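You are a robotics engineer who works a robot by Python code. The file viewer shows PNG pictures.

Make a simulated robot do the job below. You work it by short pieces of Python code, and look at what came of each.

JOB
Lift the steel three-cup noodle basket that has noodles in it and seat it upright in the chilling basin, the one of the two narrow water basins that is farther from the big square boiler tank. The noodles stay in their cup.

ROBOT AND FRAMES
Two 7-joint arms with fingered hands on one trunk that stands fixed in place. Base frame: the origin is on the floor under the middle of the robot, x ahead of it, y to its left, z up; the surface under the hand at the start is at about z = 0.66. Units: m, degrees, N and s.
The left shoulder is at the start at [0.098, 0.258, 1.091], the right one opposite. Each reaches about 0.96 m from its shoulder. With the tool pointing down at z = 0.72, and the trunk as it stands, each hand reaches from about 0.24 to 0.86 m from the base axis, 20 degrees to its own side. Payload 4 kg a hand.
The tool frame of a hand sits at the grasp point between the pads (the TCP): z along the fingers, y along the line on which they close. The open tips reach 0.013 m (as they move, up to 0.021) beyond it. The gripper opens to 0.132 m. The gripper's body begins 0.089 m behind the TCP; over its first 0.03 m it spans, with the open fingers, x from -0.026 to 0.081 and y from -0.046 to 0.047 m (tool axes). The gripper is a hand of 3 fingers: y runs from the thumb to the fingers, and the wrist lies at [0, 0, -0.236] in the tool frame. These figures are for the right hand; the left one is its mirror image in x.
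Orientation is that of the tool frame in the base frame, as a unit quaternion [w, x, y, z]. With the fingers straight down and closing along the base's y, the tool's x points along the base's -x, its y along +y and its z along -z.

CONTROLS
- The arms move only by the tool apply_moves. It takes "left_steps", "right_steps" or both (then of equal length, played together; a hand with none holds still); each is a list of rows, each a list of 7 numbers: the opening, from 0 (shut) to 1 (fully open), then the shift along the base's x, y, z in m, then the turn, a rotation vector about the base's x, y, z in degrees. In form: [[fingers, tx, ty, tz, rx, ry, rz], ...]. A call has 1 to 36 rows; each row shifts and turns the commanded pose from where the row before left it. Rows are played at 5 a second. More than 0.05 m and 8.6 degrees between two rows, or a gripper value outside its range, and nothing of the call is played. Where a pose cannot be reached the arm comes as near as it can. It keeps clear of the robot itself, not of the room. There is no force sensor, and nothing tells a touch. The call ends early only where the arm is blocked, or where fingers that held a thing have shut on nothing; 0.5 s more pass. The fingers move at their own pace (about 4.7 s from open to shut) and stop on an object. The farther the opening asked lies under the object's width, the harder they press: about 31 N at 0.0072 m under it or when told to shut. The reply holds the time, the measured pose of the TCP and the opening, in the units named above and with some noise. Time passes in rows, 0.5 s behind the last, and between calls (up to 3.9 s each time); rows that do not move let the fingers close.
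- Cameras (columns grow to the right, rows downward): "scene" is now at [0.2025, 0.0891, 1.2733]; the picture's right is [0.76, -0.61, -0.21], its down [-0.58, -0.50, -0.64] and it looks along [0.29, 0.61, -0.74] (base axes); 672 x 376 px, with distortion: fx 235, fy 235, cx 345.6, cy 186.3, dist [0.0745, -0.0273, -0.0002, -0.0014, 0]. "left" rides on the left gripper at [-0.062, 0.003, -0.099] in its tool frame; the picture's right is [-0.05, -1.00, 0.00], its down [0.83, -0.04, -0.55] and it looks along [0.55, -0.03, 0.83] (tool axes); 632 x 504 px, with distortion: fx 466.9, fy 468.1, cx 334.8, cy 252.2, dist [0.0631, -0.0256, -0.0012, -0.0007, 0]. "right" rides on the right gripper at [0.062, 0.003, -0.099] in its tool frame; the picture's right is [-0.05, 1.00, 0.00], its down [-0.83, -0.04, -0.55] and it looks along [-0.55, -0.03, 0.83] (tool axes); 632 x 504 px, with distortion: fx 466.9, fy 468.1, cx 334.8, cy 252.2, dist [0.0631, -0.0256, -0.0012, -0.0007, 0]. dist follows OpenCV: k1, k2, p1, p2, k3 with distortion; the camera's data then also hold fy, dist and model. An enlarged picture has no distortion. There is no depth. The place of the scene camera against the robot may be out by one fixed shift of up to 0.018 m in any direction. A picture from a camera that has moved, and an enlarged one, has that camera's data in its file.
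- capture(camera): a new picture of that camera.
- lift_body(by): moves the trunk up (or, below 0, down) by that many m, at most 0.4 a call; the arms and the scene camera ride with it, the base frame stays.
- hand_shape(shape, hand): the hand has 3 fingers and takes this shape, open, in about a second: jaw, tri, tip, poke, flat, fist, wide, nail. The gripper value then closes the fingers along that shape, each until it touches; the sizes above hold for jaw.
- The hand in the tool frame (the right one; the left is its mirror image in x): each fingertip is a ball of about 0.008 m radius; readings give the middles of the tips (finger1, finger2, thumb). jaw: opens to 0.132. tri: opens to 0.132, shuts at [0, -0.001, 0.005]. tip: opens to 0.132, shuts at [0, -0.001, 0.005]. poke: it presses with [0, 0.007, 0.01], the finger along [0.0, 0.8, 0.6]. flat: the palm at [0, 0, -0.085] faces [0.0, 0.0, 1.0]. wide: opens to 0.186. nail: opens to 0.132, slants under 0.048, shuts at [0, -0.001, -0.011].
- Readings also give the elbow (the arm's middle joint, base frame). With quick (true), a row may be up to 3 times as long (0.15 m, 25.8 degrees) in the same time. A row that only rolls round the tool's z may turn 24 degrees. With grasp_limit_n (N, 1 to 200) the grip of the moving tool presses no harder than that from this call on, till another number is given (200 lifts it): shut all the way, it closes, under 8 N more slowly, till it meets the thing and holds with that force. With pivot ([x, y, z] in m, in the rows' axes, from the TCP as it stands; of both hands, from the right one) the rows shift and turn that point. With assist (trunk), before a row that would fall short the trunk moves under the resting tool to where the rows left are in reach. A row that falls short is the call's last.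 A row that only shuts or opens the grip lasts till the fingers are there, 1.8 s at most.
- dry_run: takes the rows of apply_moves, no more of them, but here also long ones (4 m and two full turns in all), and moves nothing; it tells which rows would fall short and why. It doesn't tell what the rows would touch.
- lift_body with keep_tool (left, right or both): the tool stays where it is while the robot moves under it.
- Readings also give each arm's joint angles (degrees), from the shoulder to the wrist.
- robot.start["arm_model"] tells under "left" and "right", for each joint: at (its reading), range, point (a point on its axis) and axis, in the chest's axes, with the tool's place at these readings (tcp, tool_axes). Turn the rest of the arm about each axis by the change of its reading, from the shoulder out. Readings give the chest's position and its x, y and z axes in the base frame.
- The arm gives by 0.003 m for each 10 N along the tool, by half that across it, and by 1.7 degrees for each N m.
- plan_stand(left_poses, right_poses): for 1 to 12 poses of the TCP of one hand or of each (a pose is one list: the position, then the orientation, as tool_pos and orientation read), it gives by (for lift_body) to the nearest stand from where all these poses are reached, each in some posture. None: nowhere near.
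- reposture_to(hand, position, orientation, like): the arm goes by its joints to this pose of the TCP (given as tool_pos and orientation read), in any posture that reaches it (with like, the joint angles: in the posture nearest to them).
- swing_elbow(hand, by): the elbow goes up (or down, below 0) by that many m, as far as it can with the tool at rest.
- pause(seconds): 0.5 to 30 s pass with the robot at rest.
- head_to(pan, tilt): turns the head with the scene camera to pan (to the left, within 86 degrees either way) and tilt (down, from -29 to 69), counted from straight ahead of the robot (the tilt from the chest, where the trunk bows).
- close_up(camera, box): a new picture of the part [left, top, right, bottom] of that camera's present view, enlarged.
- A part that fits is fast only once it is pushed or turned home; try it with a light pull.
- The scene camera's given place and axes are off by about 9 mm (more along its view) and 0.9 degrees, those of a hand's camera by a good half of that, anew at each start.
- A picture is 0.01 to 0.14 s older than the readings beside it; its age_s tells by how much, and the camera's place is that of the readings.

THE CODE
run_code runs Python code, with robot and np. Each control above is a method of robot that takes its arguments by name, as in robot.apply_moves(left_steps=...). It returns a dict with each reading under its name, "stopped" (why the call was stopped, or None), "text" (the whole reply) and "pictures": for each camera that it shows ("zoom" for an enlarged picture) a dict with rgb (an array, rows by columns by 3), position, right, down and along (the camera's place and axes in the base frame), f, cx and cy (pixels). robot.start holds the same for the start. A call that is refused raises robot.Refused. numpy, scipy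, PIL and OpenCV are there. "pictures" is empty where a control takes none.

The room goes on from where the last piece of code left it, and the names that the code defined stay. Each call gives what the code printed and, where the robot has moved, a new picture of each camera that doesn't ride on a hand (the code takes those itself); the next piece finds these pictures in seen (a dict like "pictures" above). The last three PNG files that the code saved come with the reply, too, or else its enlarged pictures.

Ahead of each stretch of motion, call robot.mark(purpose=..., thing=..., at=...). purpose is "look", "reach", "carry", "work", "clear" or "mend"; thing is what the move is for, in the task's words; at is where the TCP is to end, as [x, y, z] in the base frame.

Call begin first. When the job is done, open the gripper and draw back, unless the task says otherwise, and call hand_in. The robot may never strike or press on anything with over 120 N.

Request:
begin()

```text
The code runs in /workdir/runs/start0.
clock: 0.0
left_tool_pos: [0.3419, 0.3998, 1.0502]
left_orientation: [-0.001, 0.0, 1.0, 0.0]
left_grip_width: 0.1319
left_shape: jaw
left_fingertips: [[-0.0115, 0.074, 0.0051], [0.0118, 0.0737, 0.0052], [-0.0005, -0.0748, 0.0037]]
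left_joint angles: [61.1, 119.7, -23.6, 125.4, -58.4, 97.7, -69.9]
left_elbow: [0.0045, 0.5576, 1.2197]
right_tool_pos: [0.563, 0.057, 0.9727]
right_orientation: [0.0, 0.001, 1.0, -0.001]
right_grip_width: 0.132
right_shape: jaw
right_fingertips: [[0.0124, 0.0744, 0.0051], [-0.0123, 0.0734, 0.0052], [0.0001, -0.0752, 0.004]]
right_joint angles: [97.1, 7.7, -64.1, 96.7, 83.9, -115.3, -4.3]
right_elbow: [0.4362, -0.2774, 1.0572]
trunk travel left (down, up): [-0.137, 0.324]
chest position: [0.0635, 0.0021, 1.1002]
chest axes: [[0.9631, -0.0005, -0.269], [0.0, 1.0, -0.0019], [0.269, 0.0019, 0.9631]]
head pan, tilt: [52.2, 39.0]
at 0 s; pictures: scene
```

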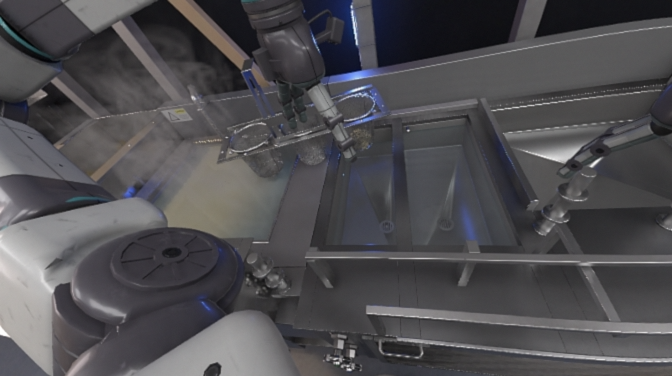

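```python
from PIL import Image
import cv2, json
print(robot.start.keys())
print(robot.start['text'] if 'text' in robot.start else '')
print(json.dumps(robot.start['arm_model'])[:3000])
p=robot.start['pictures']['scene']
print({k:v for k,v in p.items() if k!='rgb'})
def sv(p,name,s=1):
    im=Image.fromarray(np.asarray(p['rgb']).astype('uint8'))
    if s!=1: im=im.resize((int(im.width*s),int(im.height*s)),Image.LANCZOS)
    im.save(name)
sv(p,'scene0.png',2)
L0=robot.capture(camera='left')['pictures']['left']; sv(L0,'l0.png',1.5)
R0=robot.capture(camera='right')['pictures']['right']; sv(R0,'r0.png',1.5)
for q in (L0,R0): print({k:v for k,v in q.items() if k!='rgb'})
```

```text
dict_keys(['stopped', 'text', 'clock', 'left_tool_pos', 'left_orientation', 'left_grip_width', 'left_shape', 'left_fingertips', 'left_joint angles', 'left_elbow', 'right_tool_pos', 'right_orientation', 'right_grip_width', 'right_shape', 'right_fingertips', 'right_joint angles', 'right_elbow', 'trunk travel left (down, up)', 'chest position', 'chest axes', 'head pan, tilt', 'pictures', 'arm_model'])
clock: 0.0
left_tool_pos: [0.3419, 0.3998, 1.0502]
left_orientation: [-0.001, 0.0, 1.0, 0.0]
left_grip_width: 0.1319
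left_shape: jaw
left_fingertips: [[-0.0115, 0.074, 0.0051], [0.0118, 0.0737, 0.0052], [-0.0005, -0.0748, 0.0037]]
left_joint angles: [61.1, 119.7, -23.6, 125.4, -58.4, 97.7, -69.9]
left_elbow: [0.0045, 0.5576, 1.2197]
right_tool_pos: [0.563, 0.057, 0.9727]
right_orientation: [0.0, 0.001, 1.0, -0.001]
right_grip_width: 0.132
right_shape: jaw
right_fingertips: [[0.0124, 0.0744, 0.0051], [-0.0123, 0.0734, 0.0052], [0.0001, -0.0752, 0.004]]
right_joint angles: [97.1, 7.7, -64.1, 96.7, 83.9, -115.3, -4.3]
right_elbow: [0.4362, -0.2774, 1.0572]
trunk travel left (down, up): [-0.137, 0.324]
chest position: [0.0635, 0.0021, 1.1002]
chest axes: [[0.9631, -0.0005, -0.269], [0.0, 1.0, -0.0019], [0.269, 0.0019, 0.9631]]
head pan, tilt: [52.2, 39.0]
{"left": {"at": [61.08, 119.73, -23.63, 125.37, -58.36, 97.67, -69.89], "range": [[-66.0, 170.0], [-23.0, 147.0], [-147.0, 147.0], [2.0, 144.0], [-164.0, 164.0], [-115.0, 115.0], [-172.0, 172.0]], "point": [[0.0352, 0.1825, 0.0004], [0.0352, 0.2561, 0.0005], [-0.0092, 0.3445, 0.0249], [-0.0892, 0.557, 0.102], [0.0156, 0.5423, 0.1651], [0.2117, 0.3948, 0.2553], [0.2267, 0.395, 0.2024]], "axis": [[0.0005, -1.0, -0.0019], [0.4799, -0.0014, 0.8773], [0.4355, -0.8677, -0.2396], [0.5054, 0.4559, -0.7326], [-0.8595, 0.3409, -0.3808], [0.3299, 0.9391, 0.0959], [-0.2721, -0.0027, 0.9623]], "slides": [false, false, false, false, false, false, false], "tcp": [0.276, 0.3955, 0.0279], "tool_axes": [[-0.9623, -0.0002, -0.2721], [-0.001, 1.0, 0.0026], [0.2721, 0.0027, -0.9623]]}, "right": {"at": [97.12, 7.69, -64.09, 96.67, 83.88, -115.35, -4.33], "range": [[-66.0, 170.0], [-23.0, 147.0], [-147.0, 147.0], [2.0, 144.0], [-164.0, 164.0], [-115.0, 115.0], [-172.0, 172.0]], "point": [[0.0354, -0.1868, -0.0003], [0.0354, -0.2603, -0.0005], [0.1356, -0.2739,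 0.0124], [0.3713, -0.2776, 0.0567], [0.3961, -0.1712, 0.1139], [0.4456, 0.0518, 0.2411], [0.4605, 0.0519, 0.1882]], "axis": [[0.0005, -1.0, -0.0019], [0.128, 0.0019, -0.9918], [0.9829, -0.1335, 0.1266], [-0.1729, -0.4348, 0.8838], [-0.0516, 0.9001, 0.4327], [0.9596, -0.0754, 0.2712], [0.2722, 0.0026, -0.9622]], "slides": [false, false, false, false, false, false, false], "tcp": [0.5099, 0.0524, 0.0137], "tool_axes": [[-0.9622, -0.0002, -0.2722], [-0.0009, 1.0, 0.0024], [0.2722, 0.0026, -0.9622]]}}
{'position': array([0.2025, 0.0891, 1.2733]), 'right': array([ 0.7613, -0.6129, -0.2114]), 'down': array([-0.5803, -0.4987, -0.6438]), 'along': array([ 0.2892,  0.6128, -0.7354]), 'f': 235.0, 'cx': 345.6, 'cy': 186.3, 'fy': 235.0, 'dist': array([ 0.0745, -0.0273, -0.0002, -0.0014,  0.    ]), 'model': 'radial', 'age_s': 0.039}
{'position': array([0.4048, 0.403 , 1.1468]), 'right': array([ 5.230e-02, -9.986e-01, -7.000e-04]), 'down': array([-0.8298, -0.0438,  0.5564]), 'along': array([-0.5557, -0.0285, -0.8309]), 'f': 466.9, 'cx': 334.8, 'cy': 252.2, 'fy': 468.1, 'dist': array([ 0.0631, -0.0256, -0.0012, -0.0007,  0.    ]), 'model': 'radial', 'age_s': 0.033}
{'position': array([0.4999, 0.0594, 1.0708]), 'right': array([ 0.0512,  0.9987, -0.0022]), 'down': array([ 0.8312, -0.0413,  0.5545]), 'along': array([ 0.5536, -0.0303, -0.8322]), 'f': 466.9, 'cx': 334.8, 'cy': 252.2, 'fy': 468.1, 'dist': array([ 0.0631, -0.0256, -0.0012, -0.0007,  0.    ]), 'model': 'radial', 'age_s': 0.035}
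at 0 s; pictures: scene0.png, l0.png, r0.png
```

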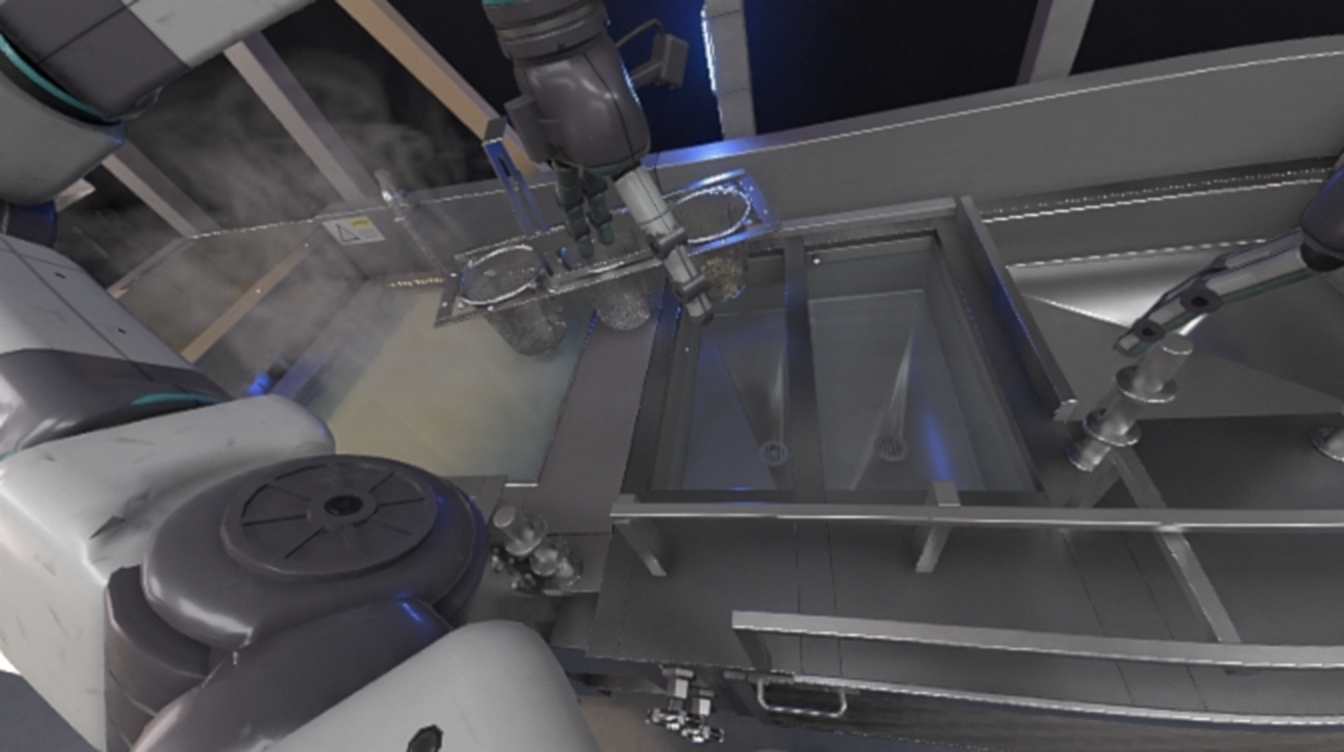

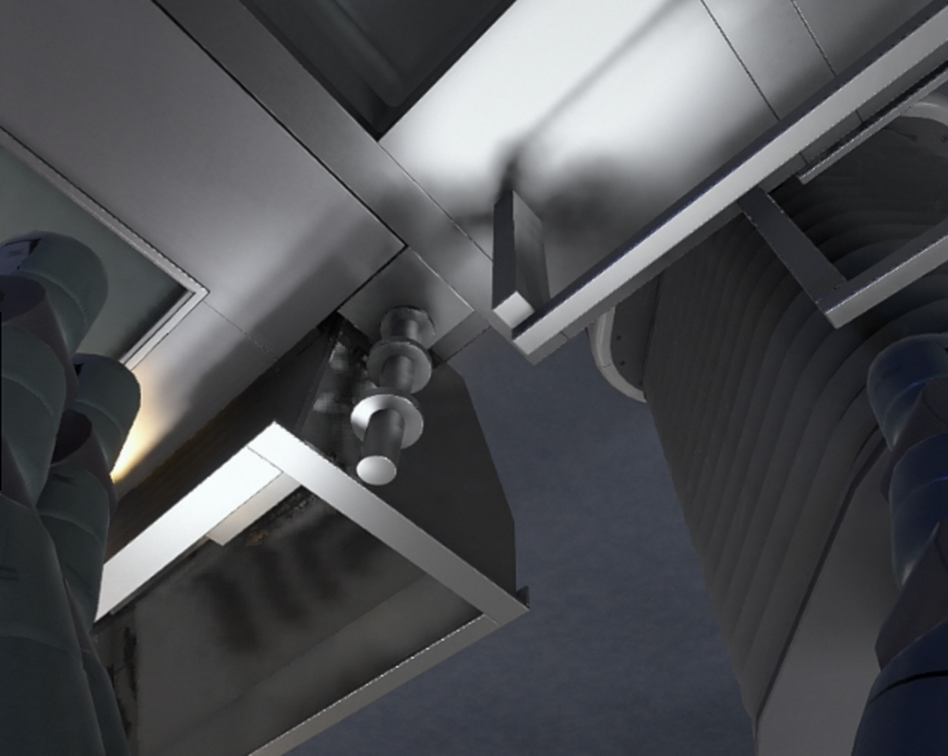

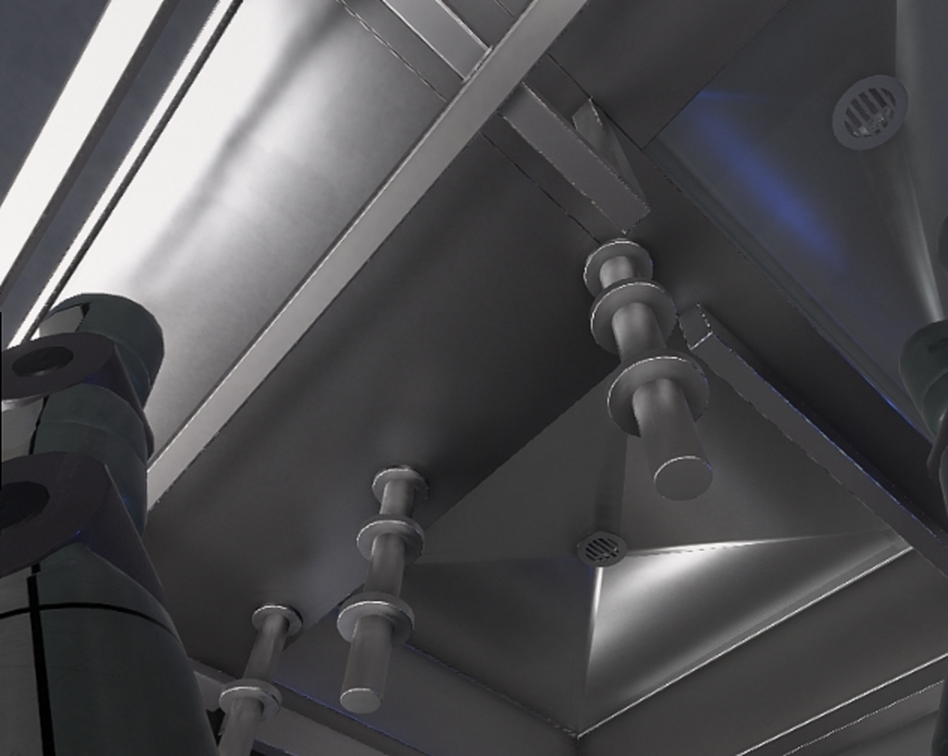

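```python
Z={}
for n,b in dict(a=[205,50,305,190],b=[300,70,410,180],c=[310,90,550,275]).items():
    r=robot.close_up(camera='scene',box=b); Z[n]=r['pictures']['zoom']; sv(Z[n],f'z{n}.png')
    print({k:v for k,v in Z[n].items() if k!='rgb'},Z[n]['rgb'].shape)
```

```text
{'position': array([0.2025, 0.0891, 1.2733]), 'right': array([ 0.7613, -0.6129, -0.2114]), 'down': array([-0.5803, -0.4987, -0.6438]), 'along': array([ 0.2892,  0.6128, -0.7354]), 'f': 648.4, 'cx': 579.7, 'cy': 367.3, 'age_s': 0.039} (378, 672, 3)
{'position': array([0.2025, 0.0891, 1.2733]), 'right': array([ 0.7613, -0.6129, -0.2114]), 'down': array([-0.5803, -0.4987, -0.6438]), 'along': array([ 0.2892,  0.6128, -0.7354]), 'f': 820.4, 'cx': 303.3, 'cy': 399.3, 'age_s': 0.039} (378, 672, 3)
{'position': array([0.2025, 0.0891, 1.2733]), 'right': array([ 0.7613, -0.6129, -0.2114]), 'down': array([-0.5803, -0.4987, -0.6438]), 'along': array([ 0.2892,  0.6128, -0.7354]), 'f': 485.7, 'cx': 168.6, 'cy': 196.2, 'age_s': 0.039} (378, 672, 3)
at 0 s; pictures: za.png, zb.png, zc.png
```

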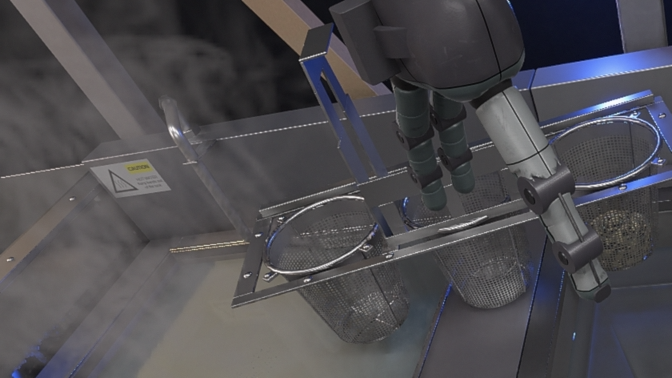

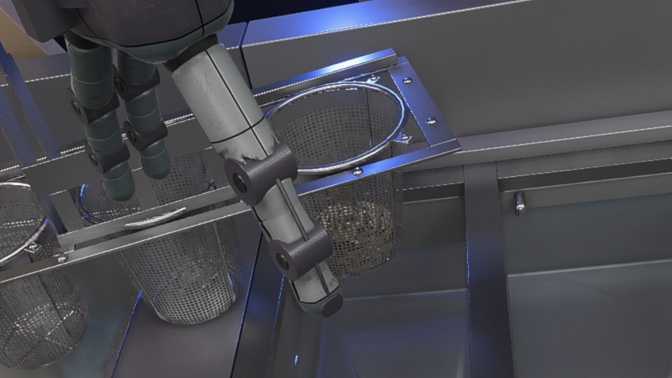

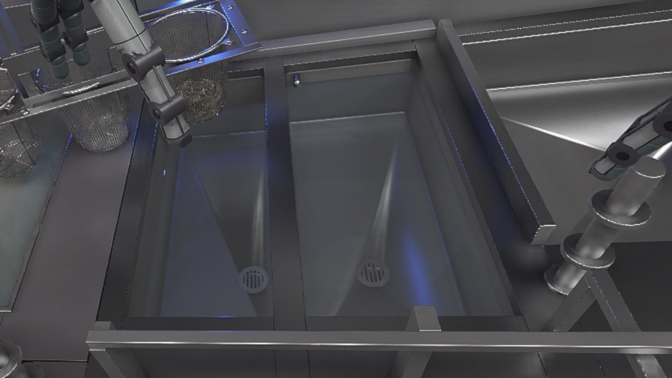

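```python
def ray(p,u,v):
    fy=p.get('fy',p['f'])
    if 'dist' in p and p['dist'] is not None:
        K=np.array([[p['f'],0,p['cx']],[0,fy,p['cy']],[0,0,1.]])
        x,y=cv2.undistortPoints(np.array([[[u,v]]],float),K,np.array(p['dist'],float))[0,0]
    else: x,y=(u-p['cx'])/p['f'],(v-p['cy'])/fy
    d=x*np.array(p['right'])+y*np.array(p['down'])+np.array(p['along'])
    return np.array(p['position']),d/np.linalg.norm(d)
def atz(p,u,v,z):
    o,d=ray(p,u,v); return o+d*(z-o[2])/d[2]
def proj(p,X):
    X=np.atleast_2d(np.array(X,float))-np.array(p['position'])
    c=np.stack([X@np.array(p['right']),X@np.array(p['down']),X@np.array(p['along'])],1)
    x=c[:,0]/c[:,2];y=c[:,1]/c[:,2]
    if 'dist' in p and p['dist'] is not None:
        k1,k2,p1,p2,k3=p['dist'];r2=x*x+y*y;f=1+k1*r2+k2*r2**2+k3*r2**3
        x,y=x*f+2*p1*x*y+p2*(r2+2*x*x),y*f+p1*(r2+2*y*y)+2*p2*x*y
    return np.stack([p['cx']+p['f']*x,p['cy']+p.get('fy',p['f'])*y],1)
def tri(obs):
    A=np.zeros((3,3));b=np.zeros(3);rs=[]
    for p,u,v in obs:
        o,d=ray(p,u,v);M=np.eye(3)-np.outer(d,d);A+=M;b+=M@o;rs.append((o,M))
    X=np.linalg.solve(A,b); return X,[float(np.linalg.norm(M@(X-o))) for o,M in rs]
np.set_printoptions(precision=4,suppress=True,linewidth=150)
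S0=robot.start['pictures']['scene']
for n,b in dict(d=[210,110,322,173],e=[205,55,317,118],f=[290,75,402,138]).items():
    r=robot.close_up(camera='scene',box=b); Z[n]=r['pictures']['zoom']; sv(Z[n],f'z{n}.png',2)
    print({k:v for k,v in Z[n].items() if k in('f','cx','cy')})
```

```text
{'f': 1416.9, 'cx': 805.7, 'cy': 455.9}
{'f': 1426.4, 'cx': 835.3, 'cy': 780.4}
{'f': 1420.6, 'cx': 333.1, 'cy': 665.1}
at 0 s; pictures: zd.png, ze.png, zf.png
```

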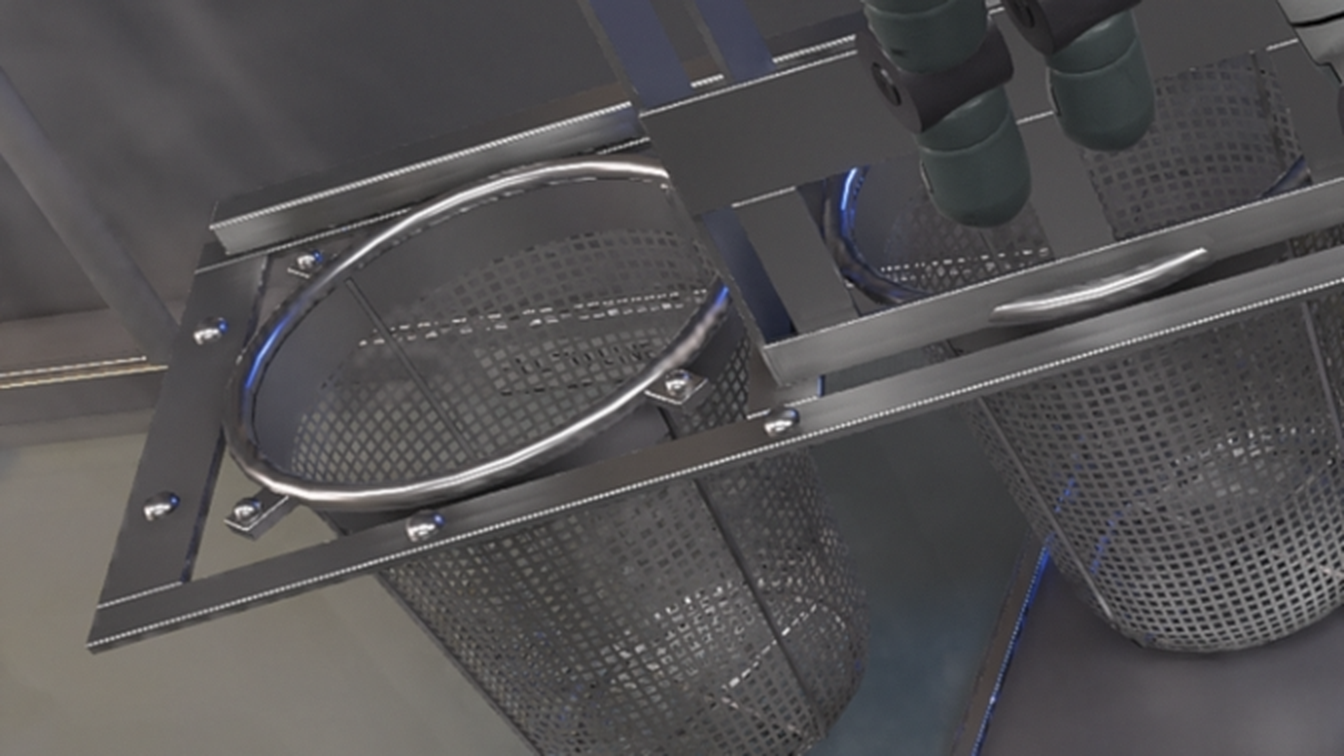

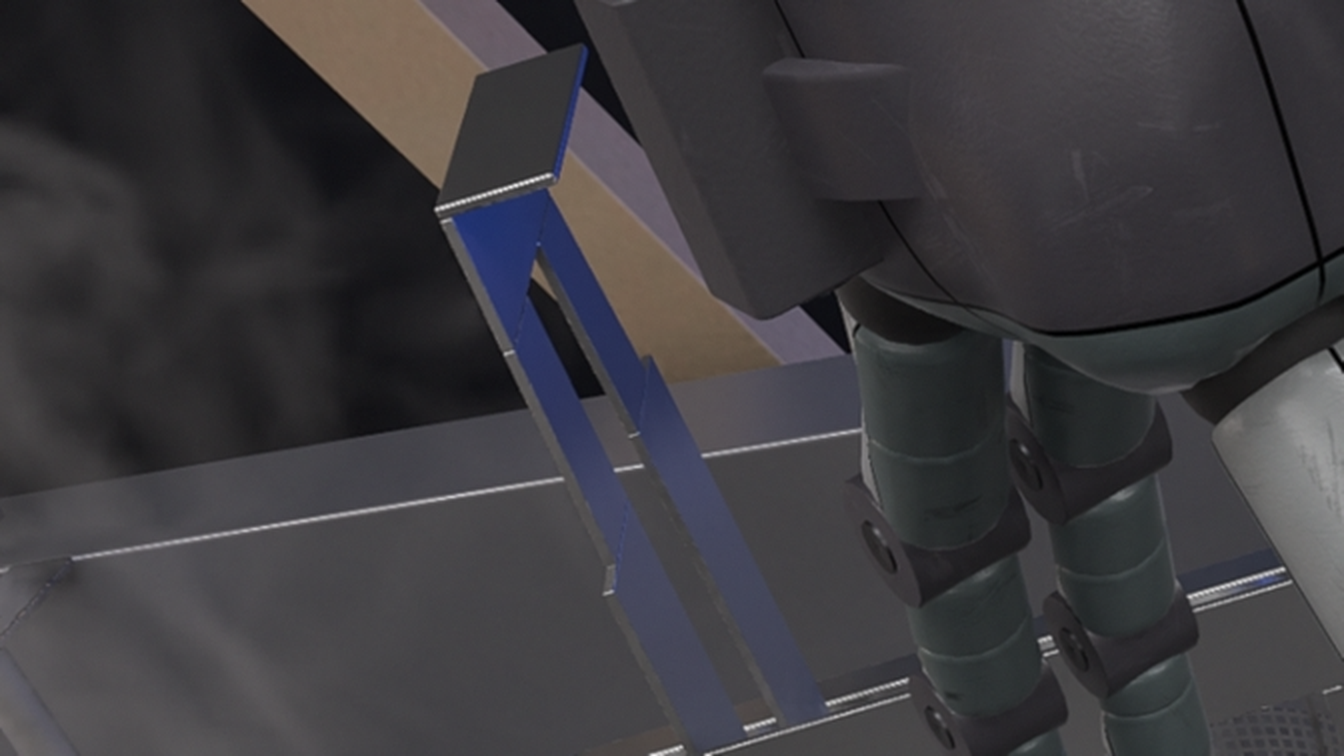

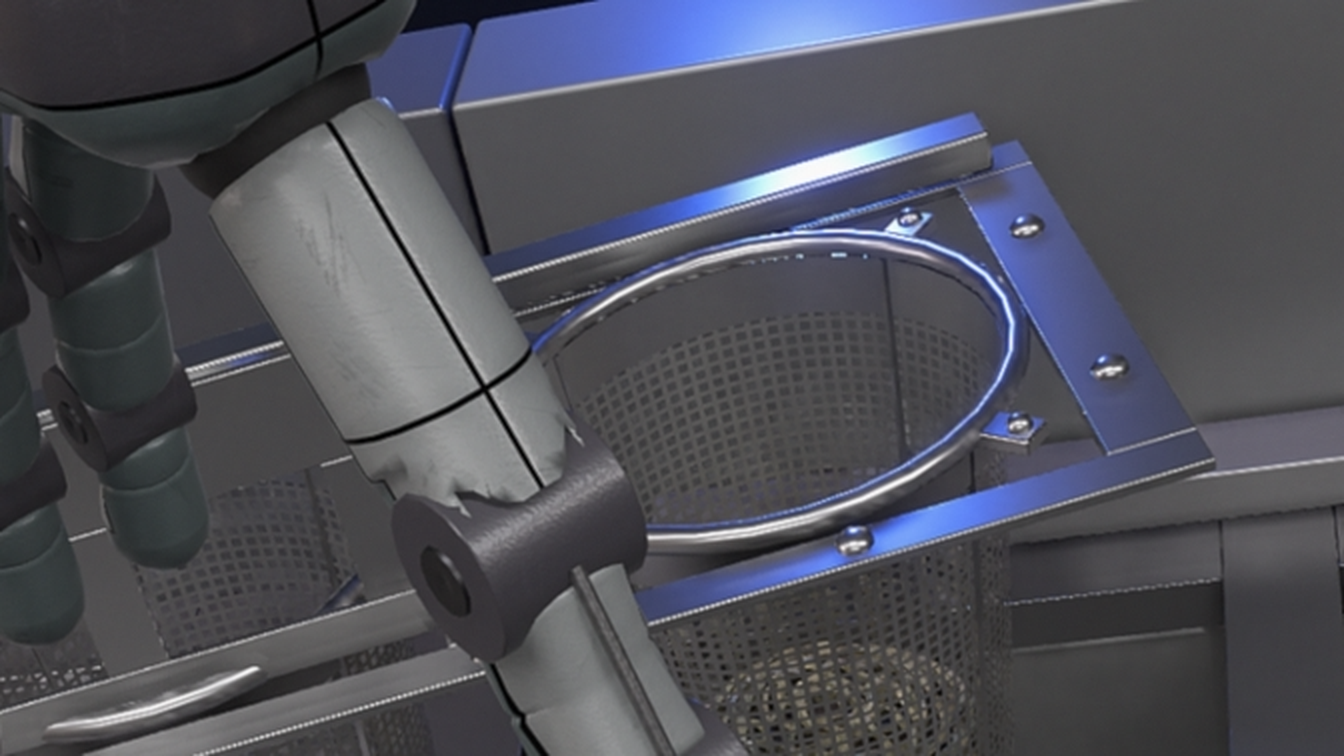

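```python
for n,b in dict(g=[430,190,575,272],h=[290,205,420,278],i=[380,85,510,158]).items():
    r=robot.close_up(camera='scene',box=b); Z[n]=r['pictures']['zoom']; sv(Z[n],f'z{n}.png',2)
print('tapL',tri([(L0,377/1.5,469/1.5),(S0,505/2,516/2)]))
print('boiler corner',tri([(L0,208/1.5,291/1.5),(S0,540/2,485/2)]))
print('rail end',tri([(L0,517/1.5,340/1.5),(S0,612/2,508/2)]))
print('tapR',tri([(R0,683/1.5,478/1.5),(S0,1177/2,345/2)]))
print('drain',tri([(R0,870/1.5,112/1.5),(S0,891/2,447/2)]))
print('basin corner',tri([(R0,645/1.5,150/1.5),(S0,1045/2,490/2)]))
print('basin1 corner',tri([(L0,378/1.5,140/1.5),(S0,640/2,490/2)]))
```

```text
tapL (array([0.1058, 0.4683, 0.8124]), [0.0027751555015812306, 0.002775155501581316])
boiler corner (array([0.1326, 0.627 , 0.6329]), [0.0003533909756394424, 0.00035339097563926174])
rail end (array([0.2028, 0.3864, 0.8102]), [0.003175538492233756, 0.003175538492233626])
tapR (array([0.6481, 0.1053, 0.902 ]), [0.004541127947195308, 0.0045411279471953446])
drain (array([0.6476, 0.3312, 0.4889]), [0.007691660297421493, 0.00769166029742137])
basin corner (array([0.6132, 0.1235, 0.6709]), [0.009450087642784592, 0.009450087642784542])
basin1 corner (array([0.2542, 0.4891, 0.6353]), [0.00796832129481501, 0.007968321294815055])
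at 0 s; pictures: zg.png, zh.png, zi.png
```

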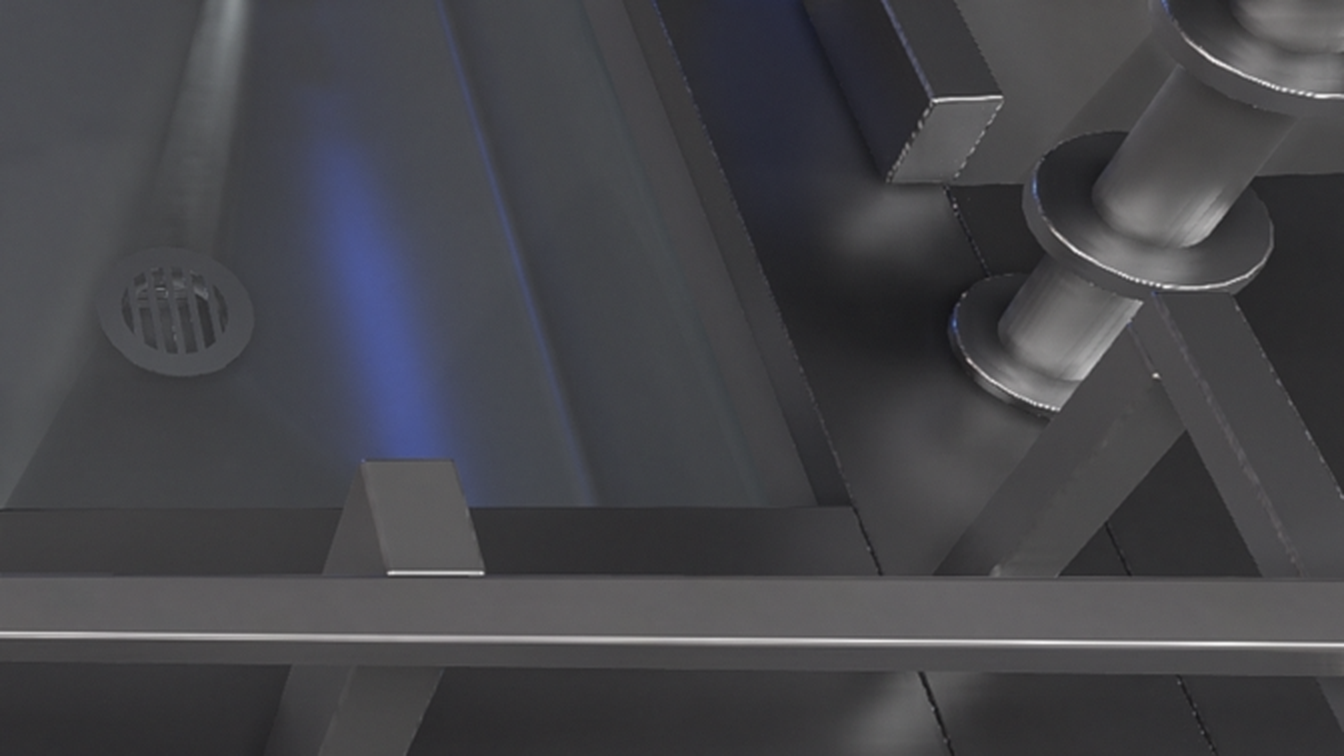

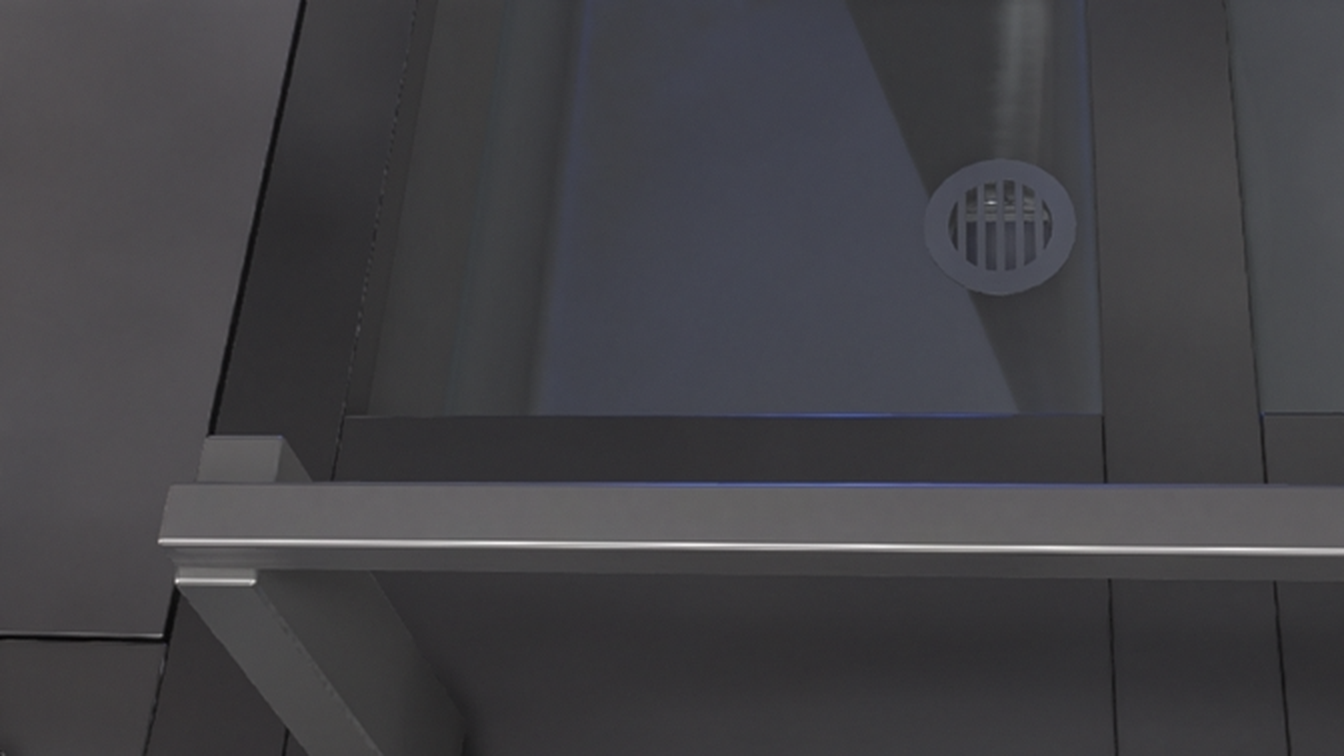

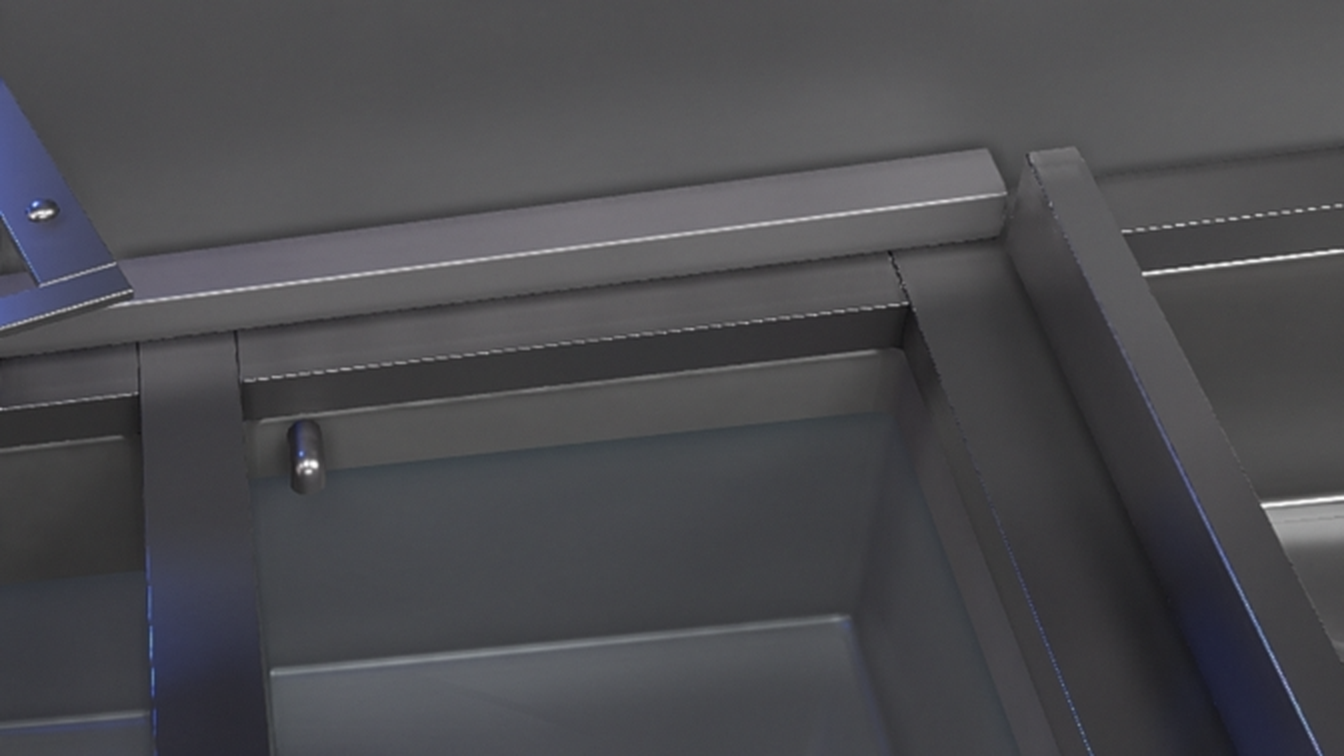

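```python
zc=0.655
c={}
c['FR']=atz(Z['g'],851/2,507/2,zc)
c['FL']=atz(Z['h'],1262/2,414/2,zc)
c['BL']=atz(Z['i'],242/2,381/2,zc)
c['BR']=atz(Z['i'],908/2,303/2,zc)
c['1FL']=atz(Z['h'],345/2,416/2,zc);c['1FR']=atz(Z['h'],1102/2,415/2,zc)
for k,v in c.items():print(k,v)
for a,b in(('FL','FR'),('BL','BR'),('FL','BL'),('FR','BR'),('1FL','1FR'),('1FL','FR')):
    d=c[b]-c[a];print(a,b,np.linalg.norm(d),np.degrees(np.arctan2(d[1],d[0])))
for z in (0.78,0.80,0.82,0.85):
    fl=atz(Z['d'],88/2,645/2,z);fr=atz(Z['f'],1213/2,460/2,z);br=atz(Z['f'],1017/2,141/2,z);bl=atz(Z['d'],203/2,243/2,z)
    d=fr-fl;e=br-fr
    print(z,fl,fr,br,bl,np.linalg.norm(d),np.degrees(np.arctan2(d[1],d[0])),np.linalg.norm(e),np.degrees(np.arctan2(e[1],e[0])),(fl+fr+br+bl)/4)
print('cup bottom',atz(Z['b'],192,297,zc),atz(Z['b'],195,322,zc))
for z in (0.95,1.0,1.05): print(atz(Z['e'],436/2,210/2,z),atz(Z['e'],553/2,178/2,z),atz(Z['e'],585/2,45/2,z),atz(Z['e'],478/2,75/2,z))
def ortho(p,z,cen,ang,W=1.4,Hh=1.0,s=900):
    a=np.radians(ang);ex=np.array([np.cos(a),np.sin(a),0]);ey=np.array([-np.sin(a),np.cos(a),0])
    u,v=np.meshgrid((np.arange(int(W*s))/s-W/2),-(np.arange(int(Hh*s))/s-Hh/2))
    X=np.array([cen[0],cen[1],z])+u[...,None]*ex+v[...,None]*ey
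    uv=proj(p,X.reshape(-1,3)).reshape(*u.shape,2).astype('float32')
    return cv2.remap(np.asarray(p['rgb']).astype('uint8'),uv[...,0],uv[...,1],cv2.INTER_CUBIC)
Image.fromarray(ortho(S0,zc,[0.45,0.55],-42)).save('o.png')
for n,b in dict(j=[260,105,372,168],k=[40,60,260,240]).items():
    r=robot.close_up(camera='scene',box=b); Z[n]=r['pictures']['zoom']; sv(Z[n],f'z{n}.png',2)
```

```text
FR [0.6158 0.1151 0.655 ]
FL [0.4356 0.2944 0.655 ]
BL [0.8355 0.6967 0.655 ]
BR [1.0141 0.5186 0.655 ]
1FL [0.2544 0.4751 0.655 ]
1FR [0.406  0.3236 0.655 ]
FL FR 0.2542440894398138 -44.85555307150787
BL BR 0.25217484578511923 -44.921650596582204
FL BL 0.5672643295650754 45.163798120198614
FR BR 0.5669778917101087 45.37293225105783
1FL 1FR 0.21425298814860208 -44.97276182751112
1FL FR 0.5100494693387256 -44.88883878308905
0.78 [0.145  0.9587 0.78  ] [0.7252 0.6409 0.78  ] [0.8302 0.8369 0.78  ] [0.2518 1.1565 0.78  ] 0.6615879504994139 -28.709876819731228 0.22228743627004927 61.82523336876606 [0.488  0.8983 0.78  ]
0.8 [0.1473 0.9235 0.8   ] [0.704  0.6186 0.8   ] [0.8047 0.8066 0.8   ] [0.2498 1.1132 0.8   ] 0.6347650050098775 -28.709876819731228 0.2132751745116852 61.825233368766106 [0.4765 0.8654 0.8   ]
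0.82 [0.1496 0.8882 0.82  ] [0.6829 0.5962 0.82  ] [0.7793 0.7762 0.82  ] [0.2478 1.0699 0.82  ] 0.6079420595203412 -28.709876819731228 0.20426291275332117 61.82523336876608 [0.4649 0.8326 0.82  ]
0.85 [0.1531 0.8353 0.85  ] [0.6511 0.5626 0.85  ] [0.7411 0.7308 0.85  ] [0.2448 1.005  0.85  ] 0.5677076412860367 -28.709876819731235 0.1907445201157751 61.82523336876607 [0.4475 0.7834 0.85  ]
cup bottom [0.4574 0.8374 0.655 ] [0.4351 0.7971 0.655 ]
[0.4261 1.1514 0.95  ] [0.461  1.1284 0.95  ] [0.5206 1.2371 0.95  ] [0.4858 1.2598 0.95  ]
[0.3915 0.9871 1.    ] [0.421  0.9676 1.    ] [0.4714 1.0596 1.    ] [0.442  1.0787 1.    ]
[0.3569 0.8229 1.05  ] [0.381  0.8069 1.05  ] [0.4222 0.882  1.05  ] [0.3982 0.8977 1.05  ]
at 0 s; pictures: o.png, zj.png, zk.png
```

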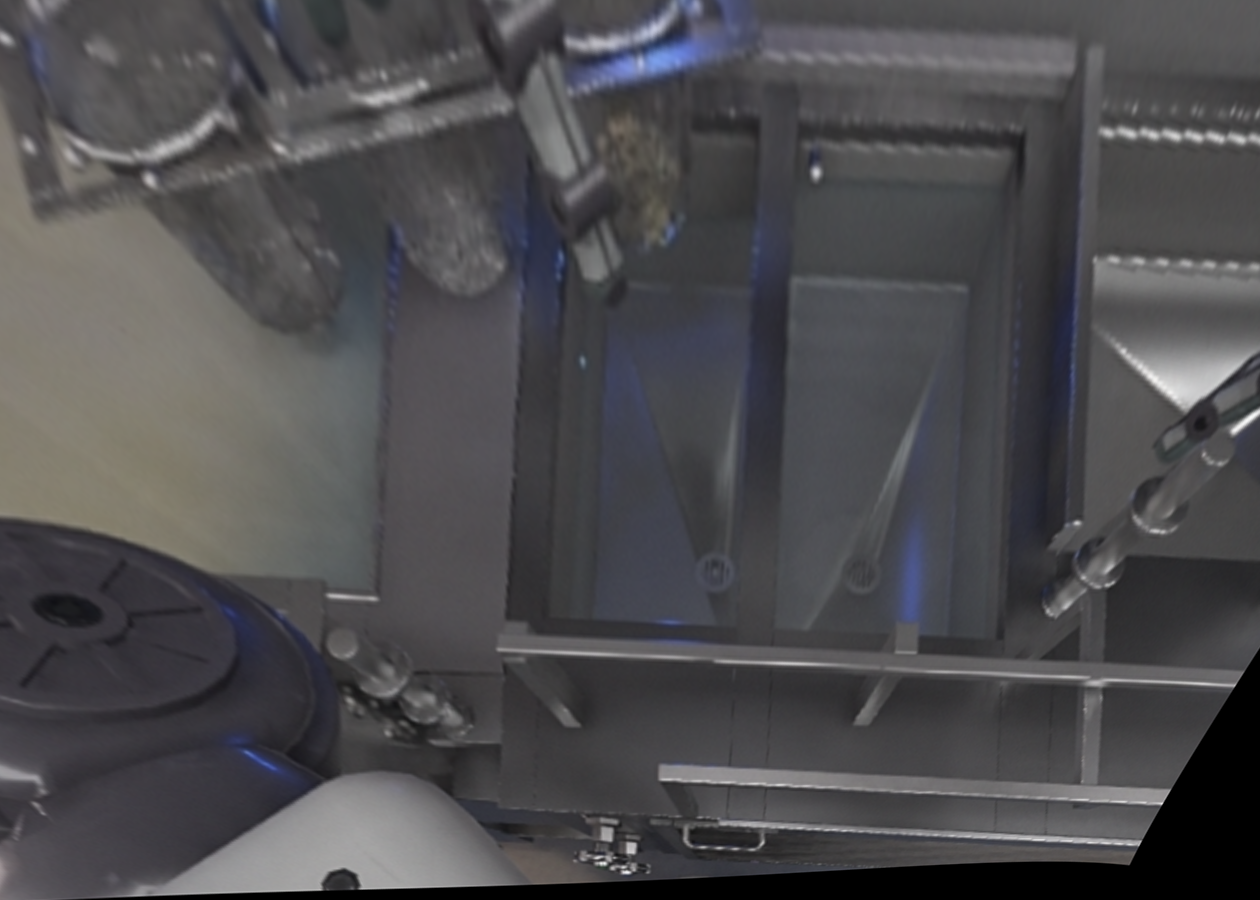

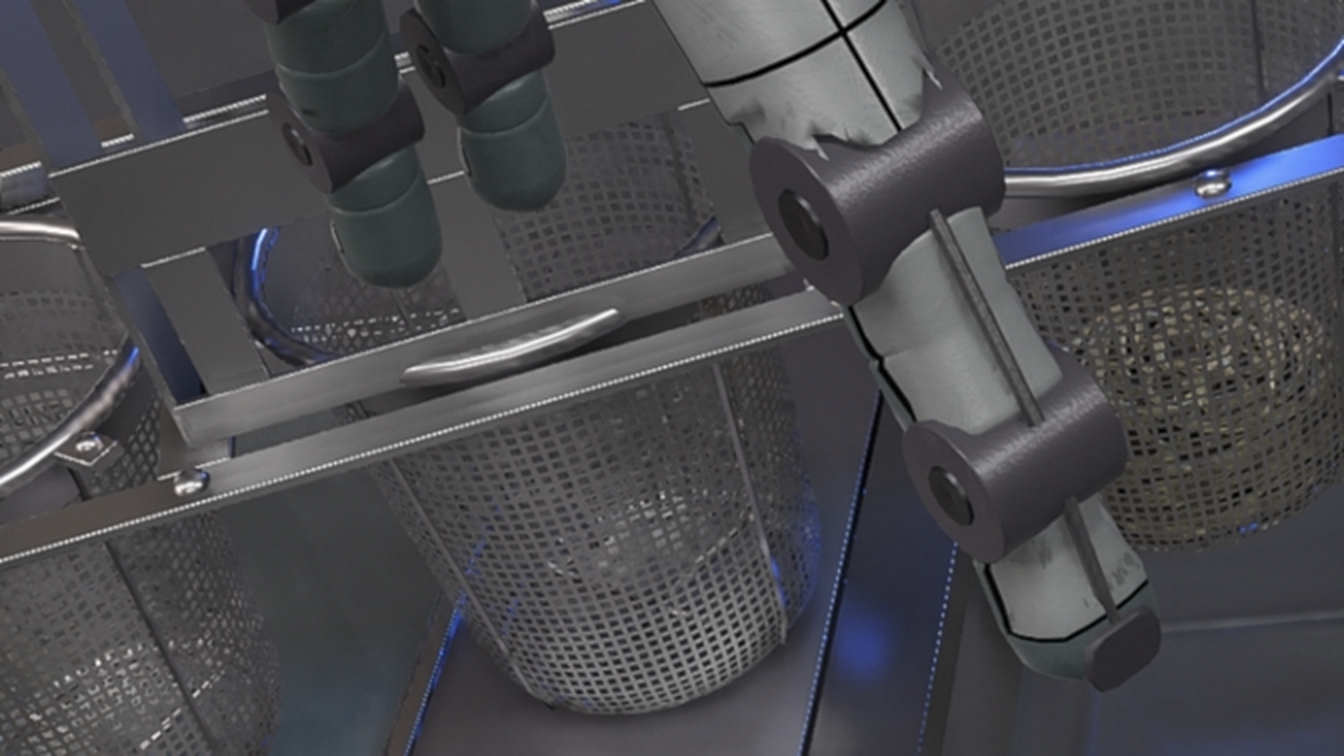

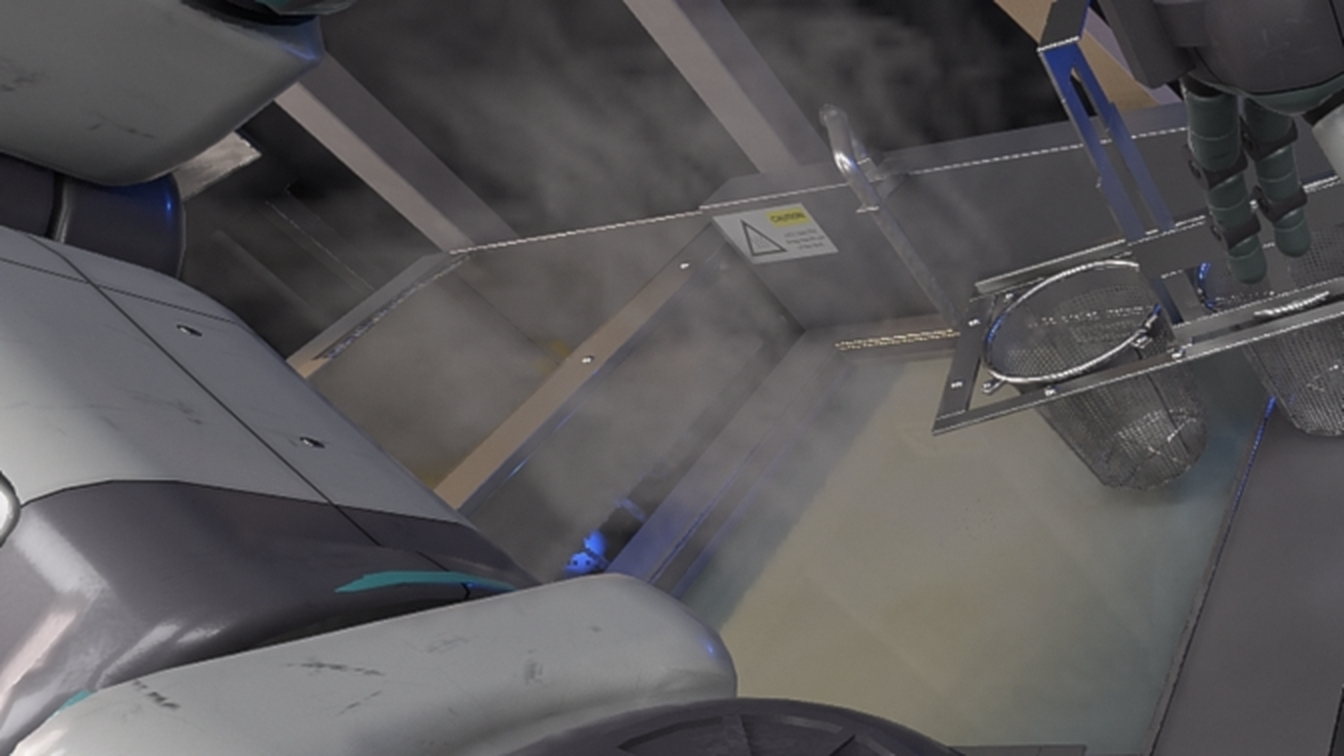

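```python
from scipy.spatial.transform import Rotation as Rot
zf=0.82
fl=atz(Z['d'],88/2,645/2,zf);fr=atz(Z['f'],1213/2,460/2,zf);br=atz(Z['f'],1017/2,141/2,zf);bl=atz(Z['d'],203/2,243/2,zf)
C=(fl+fr+br+bl)/4;a=np.radians(-28.5);ea=np.array([np.cos(a),np.sin(a),0]);eb=np.array([-np.sin(a),np.cos(a),0]);ez=np.array([0,0,1.])
def B(X): return np.array([(X-C)@ea,(X-C)@eb,X[2]])
def onplane(p,u,v,n,P):
    o,d=ray(p,u,v);return o+d*((P-o)@n)/(d@n)
print('front bar left end bottom',B(atz(Z['j'],190/2,445/2,0.822)),'top',B(atz(Z['j'],177/2,410/2,0.836)))
for bb in (-0.085,-0.075):
  print('b',bb)
  for n,(k,u,v) in dict(barTL=('j',177,410),barBL=('j',190,445),barR=('j',790,235),panTL=('j',50,175),panBL=('j',115,272),post1L=('j',142,266),post1R=('j',205,247),post2L=('j',435,185),post2R=('j',470,173),post3L=('j',680,110),panT=('j',600,15),capFL=('e',436,210),capFR=('e',553,178),upF=('e',695,750)).items():
    print(n,B(onplane(Z[k],u/2,v/2,eb,C+bb*eb)))
for n,(k,u,v) in dict(r1L=('d',228,420),r1F=('d',500,478),r1B=('d',500,178),r1R=('d',722,290),r2L=('j',240,280),r2F=('j',520,350),r3R=('f',1022,330),r3F=('f',800,520),r3B=('f',760,240)).items():
    print(n,B(atz(Z[k],u/2,v/2,0.832)))
print('hidden 2nd upright px',proj(S0,[C+0.1*ea-0.08*eb+ez*h for h in (0.1,0.15,0.2,0.25)]+[C+0.1*ea+ez*h for h in (0.1,0.15,0.2,0.25)]))
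eu=np.array([1,-1,0])/2**.5;ev=np.array([1,1,0])/2**.5
T=(c['FR']+c['FL']+c['BL']+c['BR'])/4
def U(X): return np.array([(X-T)@eu,(X-T)@ev,X[2]])
print('T',T)
print('bracket',U(atz(Z['g'],363/2,460/2,0.80)),U(atz(Z['g'],453/2,460/2,0.80)),'rail',U(atz(Z['g'],600/2,577/2,0.81)))
print('ledge',U(atz(Z['i'],890/2,252/2,zc)),'partition',U(atz(Z['g'],888/2,180/2,zc)),'tap',U(np.array([0.6481,0.1053,0.902])))
def quat(R):
    q=Rot.from_matrix(R).as_quat();return [float(q[3]),*map(float,q[:3])]
def Rq(q): return Rot.from_quat([q[1],q[2],q[3],q[0]]).as_matrix()
Rd=np.diag([-1.,1,-1])
def Rz(d): return Rot.from_euler('z',d,degrees=True).as_matrix()
g=C-0.08*eb;g[2]=0.88
for yaw,pl in ((45,T+0.08*eu),(-135,T-0.08*eu)):
    ps=[[*g,*quat(Rz(-28.5)@Rd)],[pl[0],pl[1],0.95,*quat(Rz(yaw)@Rd)],[pl[0],pl[1],0.72,*quat(Rz(yaw)@Rd)]]
    print(robot.plan_stand(left_poses=[list(map(float,p)) for p in ps])['text'])
```

```text
front bar left end bottom [-0.0959 -0.0765  0.822 ] top [-0.0934 -0.0795  0.836 ]
b -0.085
barTL [-0.0917 -0.085   0.8395]
barBL [-0.0932 -0.085   0.8274]
barR [ 0.0872 -0.085   0.8378]
panTL [-0.0914 -0.085   0.9168]
panBL [-0.0884 -0.085   0.8852]
post1L [-0.0811 -0.085   0.8847]
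post1R [-0.0632 -0.085   0.8848]
post2L [ 0.0008 -0.085   0.883 ]
post2R [ 0.0108 -0.085   0.8835]
post3L [ 0.0696 -0.085   0.8837]
panT [ 0.0581 -0.085   0.9158]
capFL [-0.0828 -0.085   1.0577]
capFR [-0.0556 -0.085   1.057 ]
upF [-0.0897 -0.085   0.9189]
b -0.075
barTL [-0.0948 -0.075   0.8332]
barBL [-0.0964 -0.075   0.821 ]
barR [ 0.0867 -0.075   0.8315]
panTL [-0.0945 -0.075   0.9117]
panBL [-0.0915 -0.075   0.8796]
post1L [-0.084  -0.075   0.8791]
post1R [-0.0659 -0.075   0.8792]
post2L [-0.001  -0.075   0.8774]
post2R [ 0.0092 -0.075   0.8779]
post3L [ 0.0688 -0.075   0.8781]
panT [ 0.0571 -0.075   0.9106]
capFL [-0.0858 -0.075   1.0546]
capFR [-0.0582 -0.075   1.0539]
upF [-0.0928 -0.075   0.9138]
r1L [-0.2662 -0.0272  0.832 ]
r1F [-0.1735 -0.0977  0.832 ]
r1B [-0.1891  0.0667  0.832 ]
r1R [-0.1102 -0.0357  0.832 ]
r2L [-0.0772 -0.015   0.832 ]
r2F [ 0.0059 -0.093   0.832 ]
r3R [ 0.2709 -0.0314  0.832 ]
r3F [ 0.1906 -0.0935  0.832 ]
r3B [0.2114 0.0634 0.832 ]
hidden 2nd upright px [[322.5392 100.3054]
 [317.6005  84.4175]
 [312.051   66.5698]
 [305.7684  46.3733]
 [319.8116  88.7109]
 [315.0641  73.2917]
 [309.7713  56.1065]
 [303.8343  36.8387]]
T [0.7252 0.4062 0.655 ]
bracket [-0.0258 -0.3448  0.8   ] [-0.0079 -0.3449  0.8   ] rail [ 0.0104 -0.3764  0.81  ]
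ledge [0.1253 0.3191 0.655 ] partition [ 0.1711 -0.1786  0.655 ] tap [ 0.1582 -0.2673  0.902 ]
by: -0.1
by: -0.1
at 0 s; pictures: scene
```

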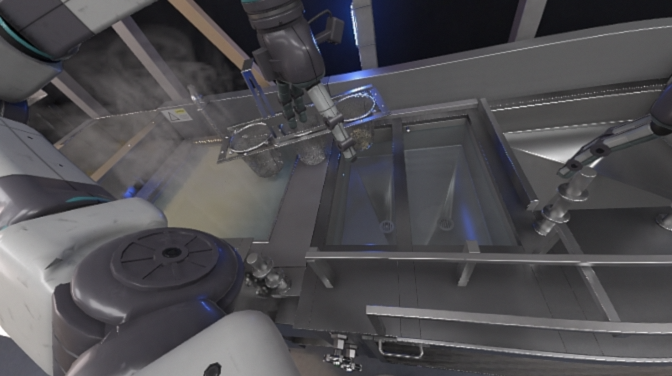

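```python
for n,b in dict(m=[540,90,672,200],n=[220,0,400,165]).items():
    r=robot.close_up(camera='scene',box=b); Z[n]=r['pictures']['zoom']; sv(Z[n],f'z{n}.png',2)
```

```text
at 0 s; pictures: zm.png, zn.png
```

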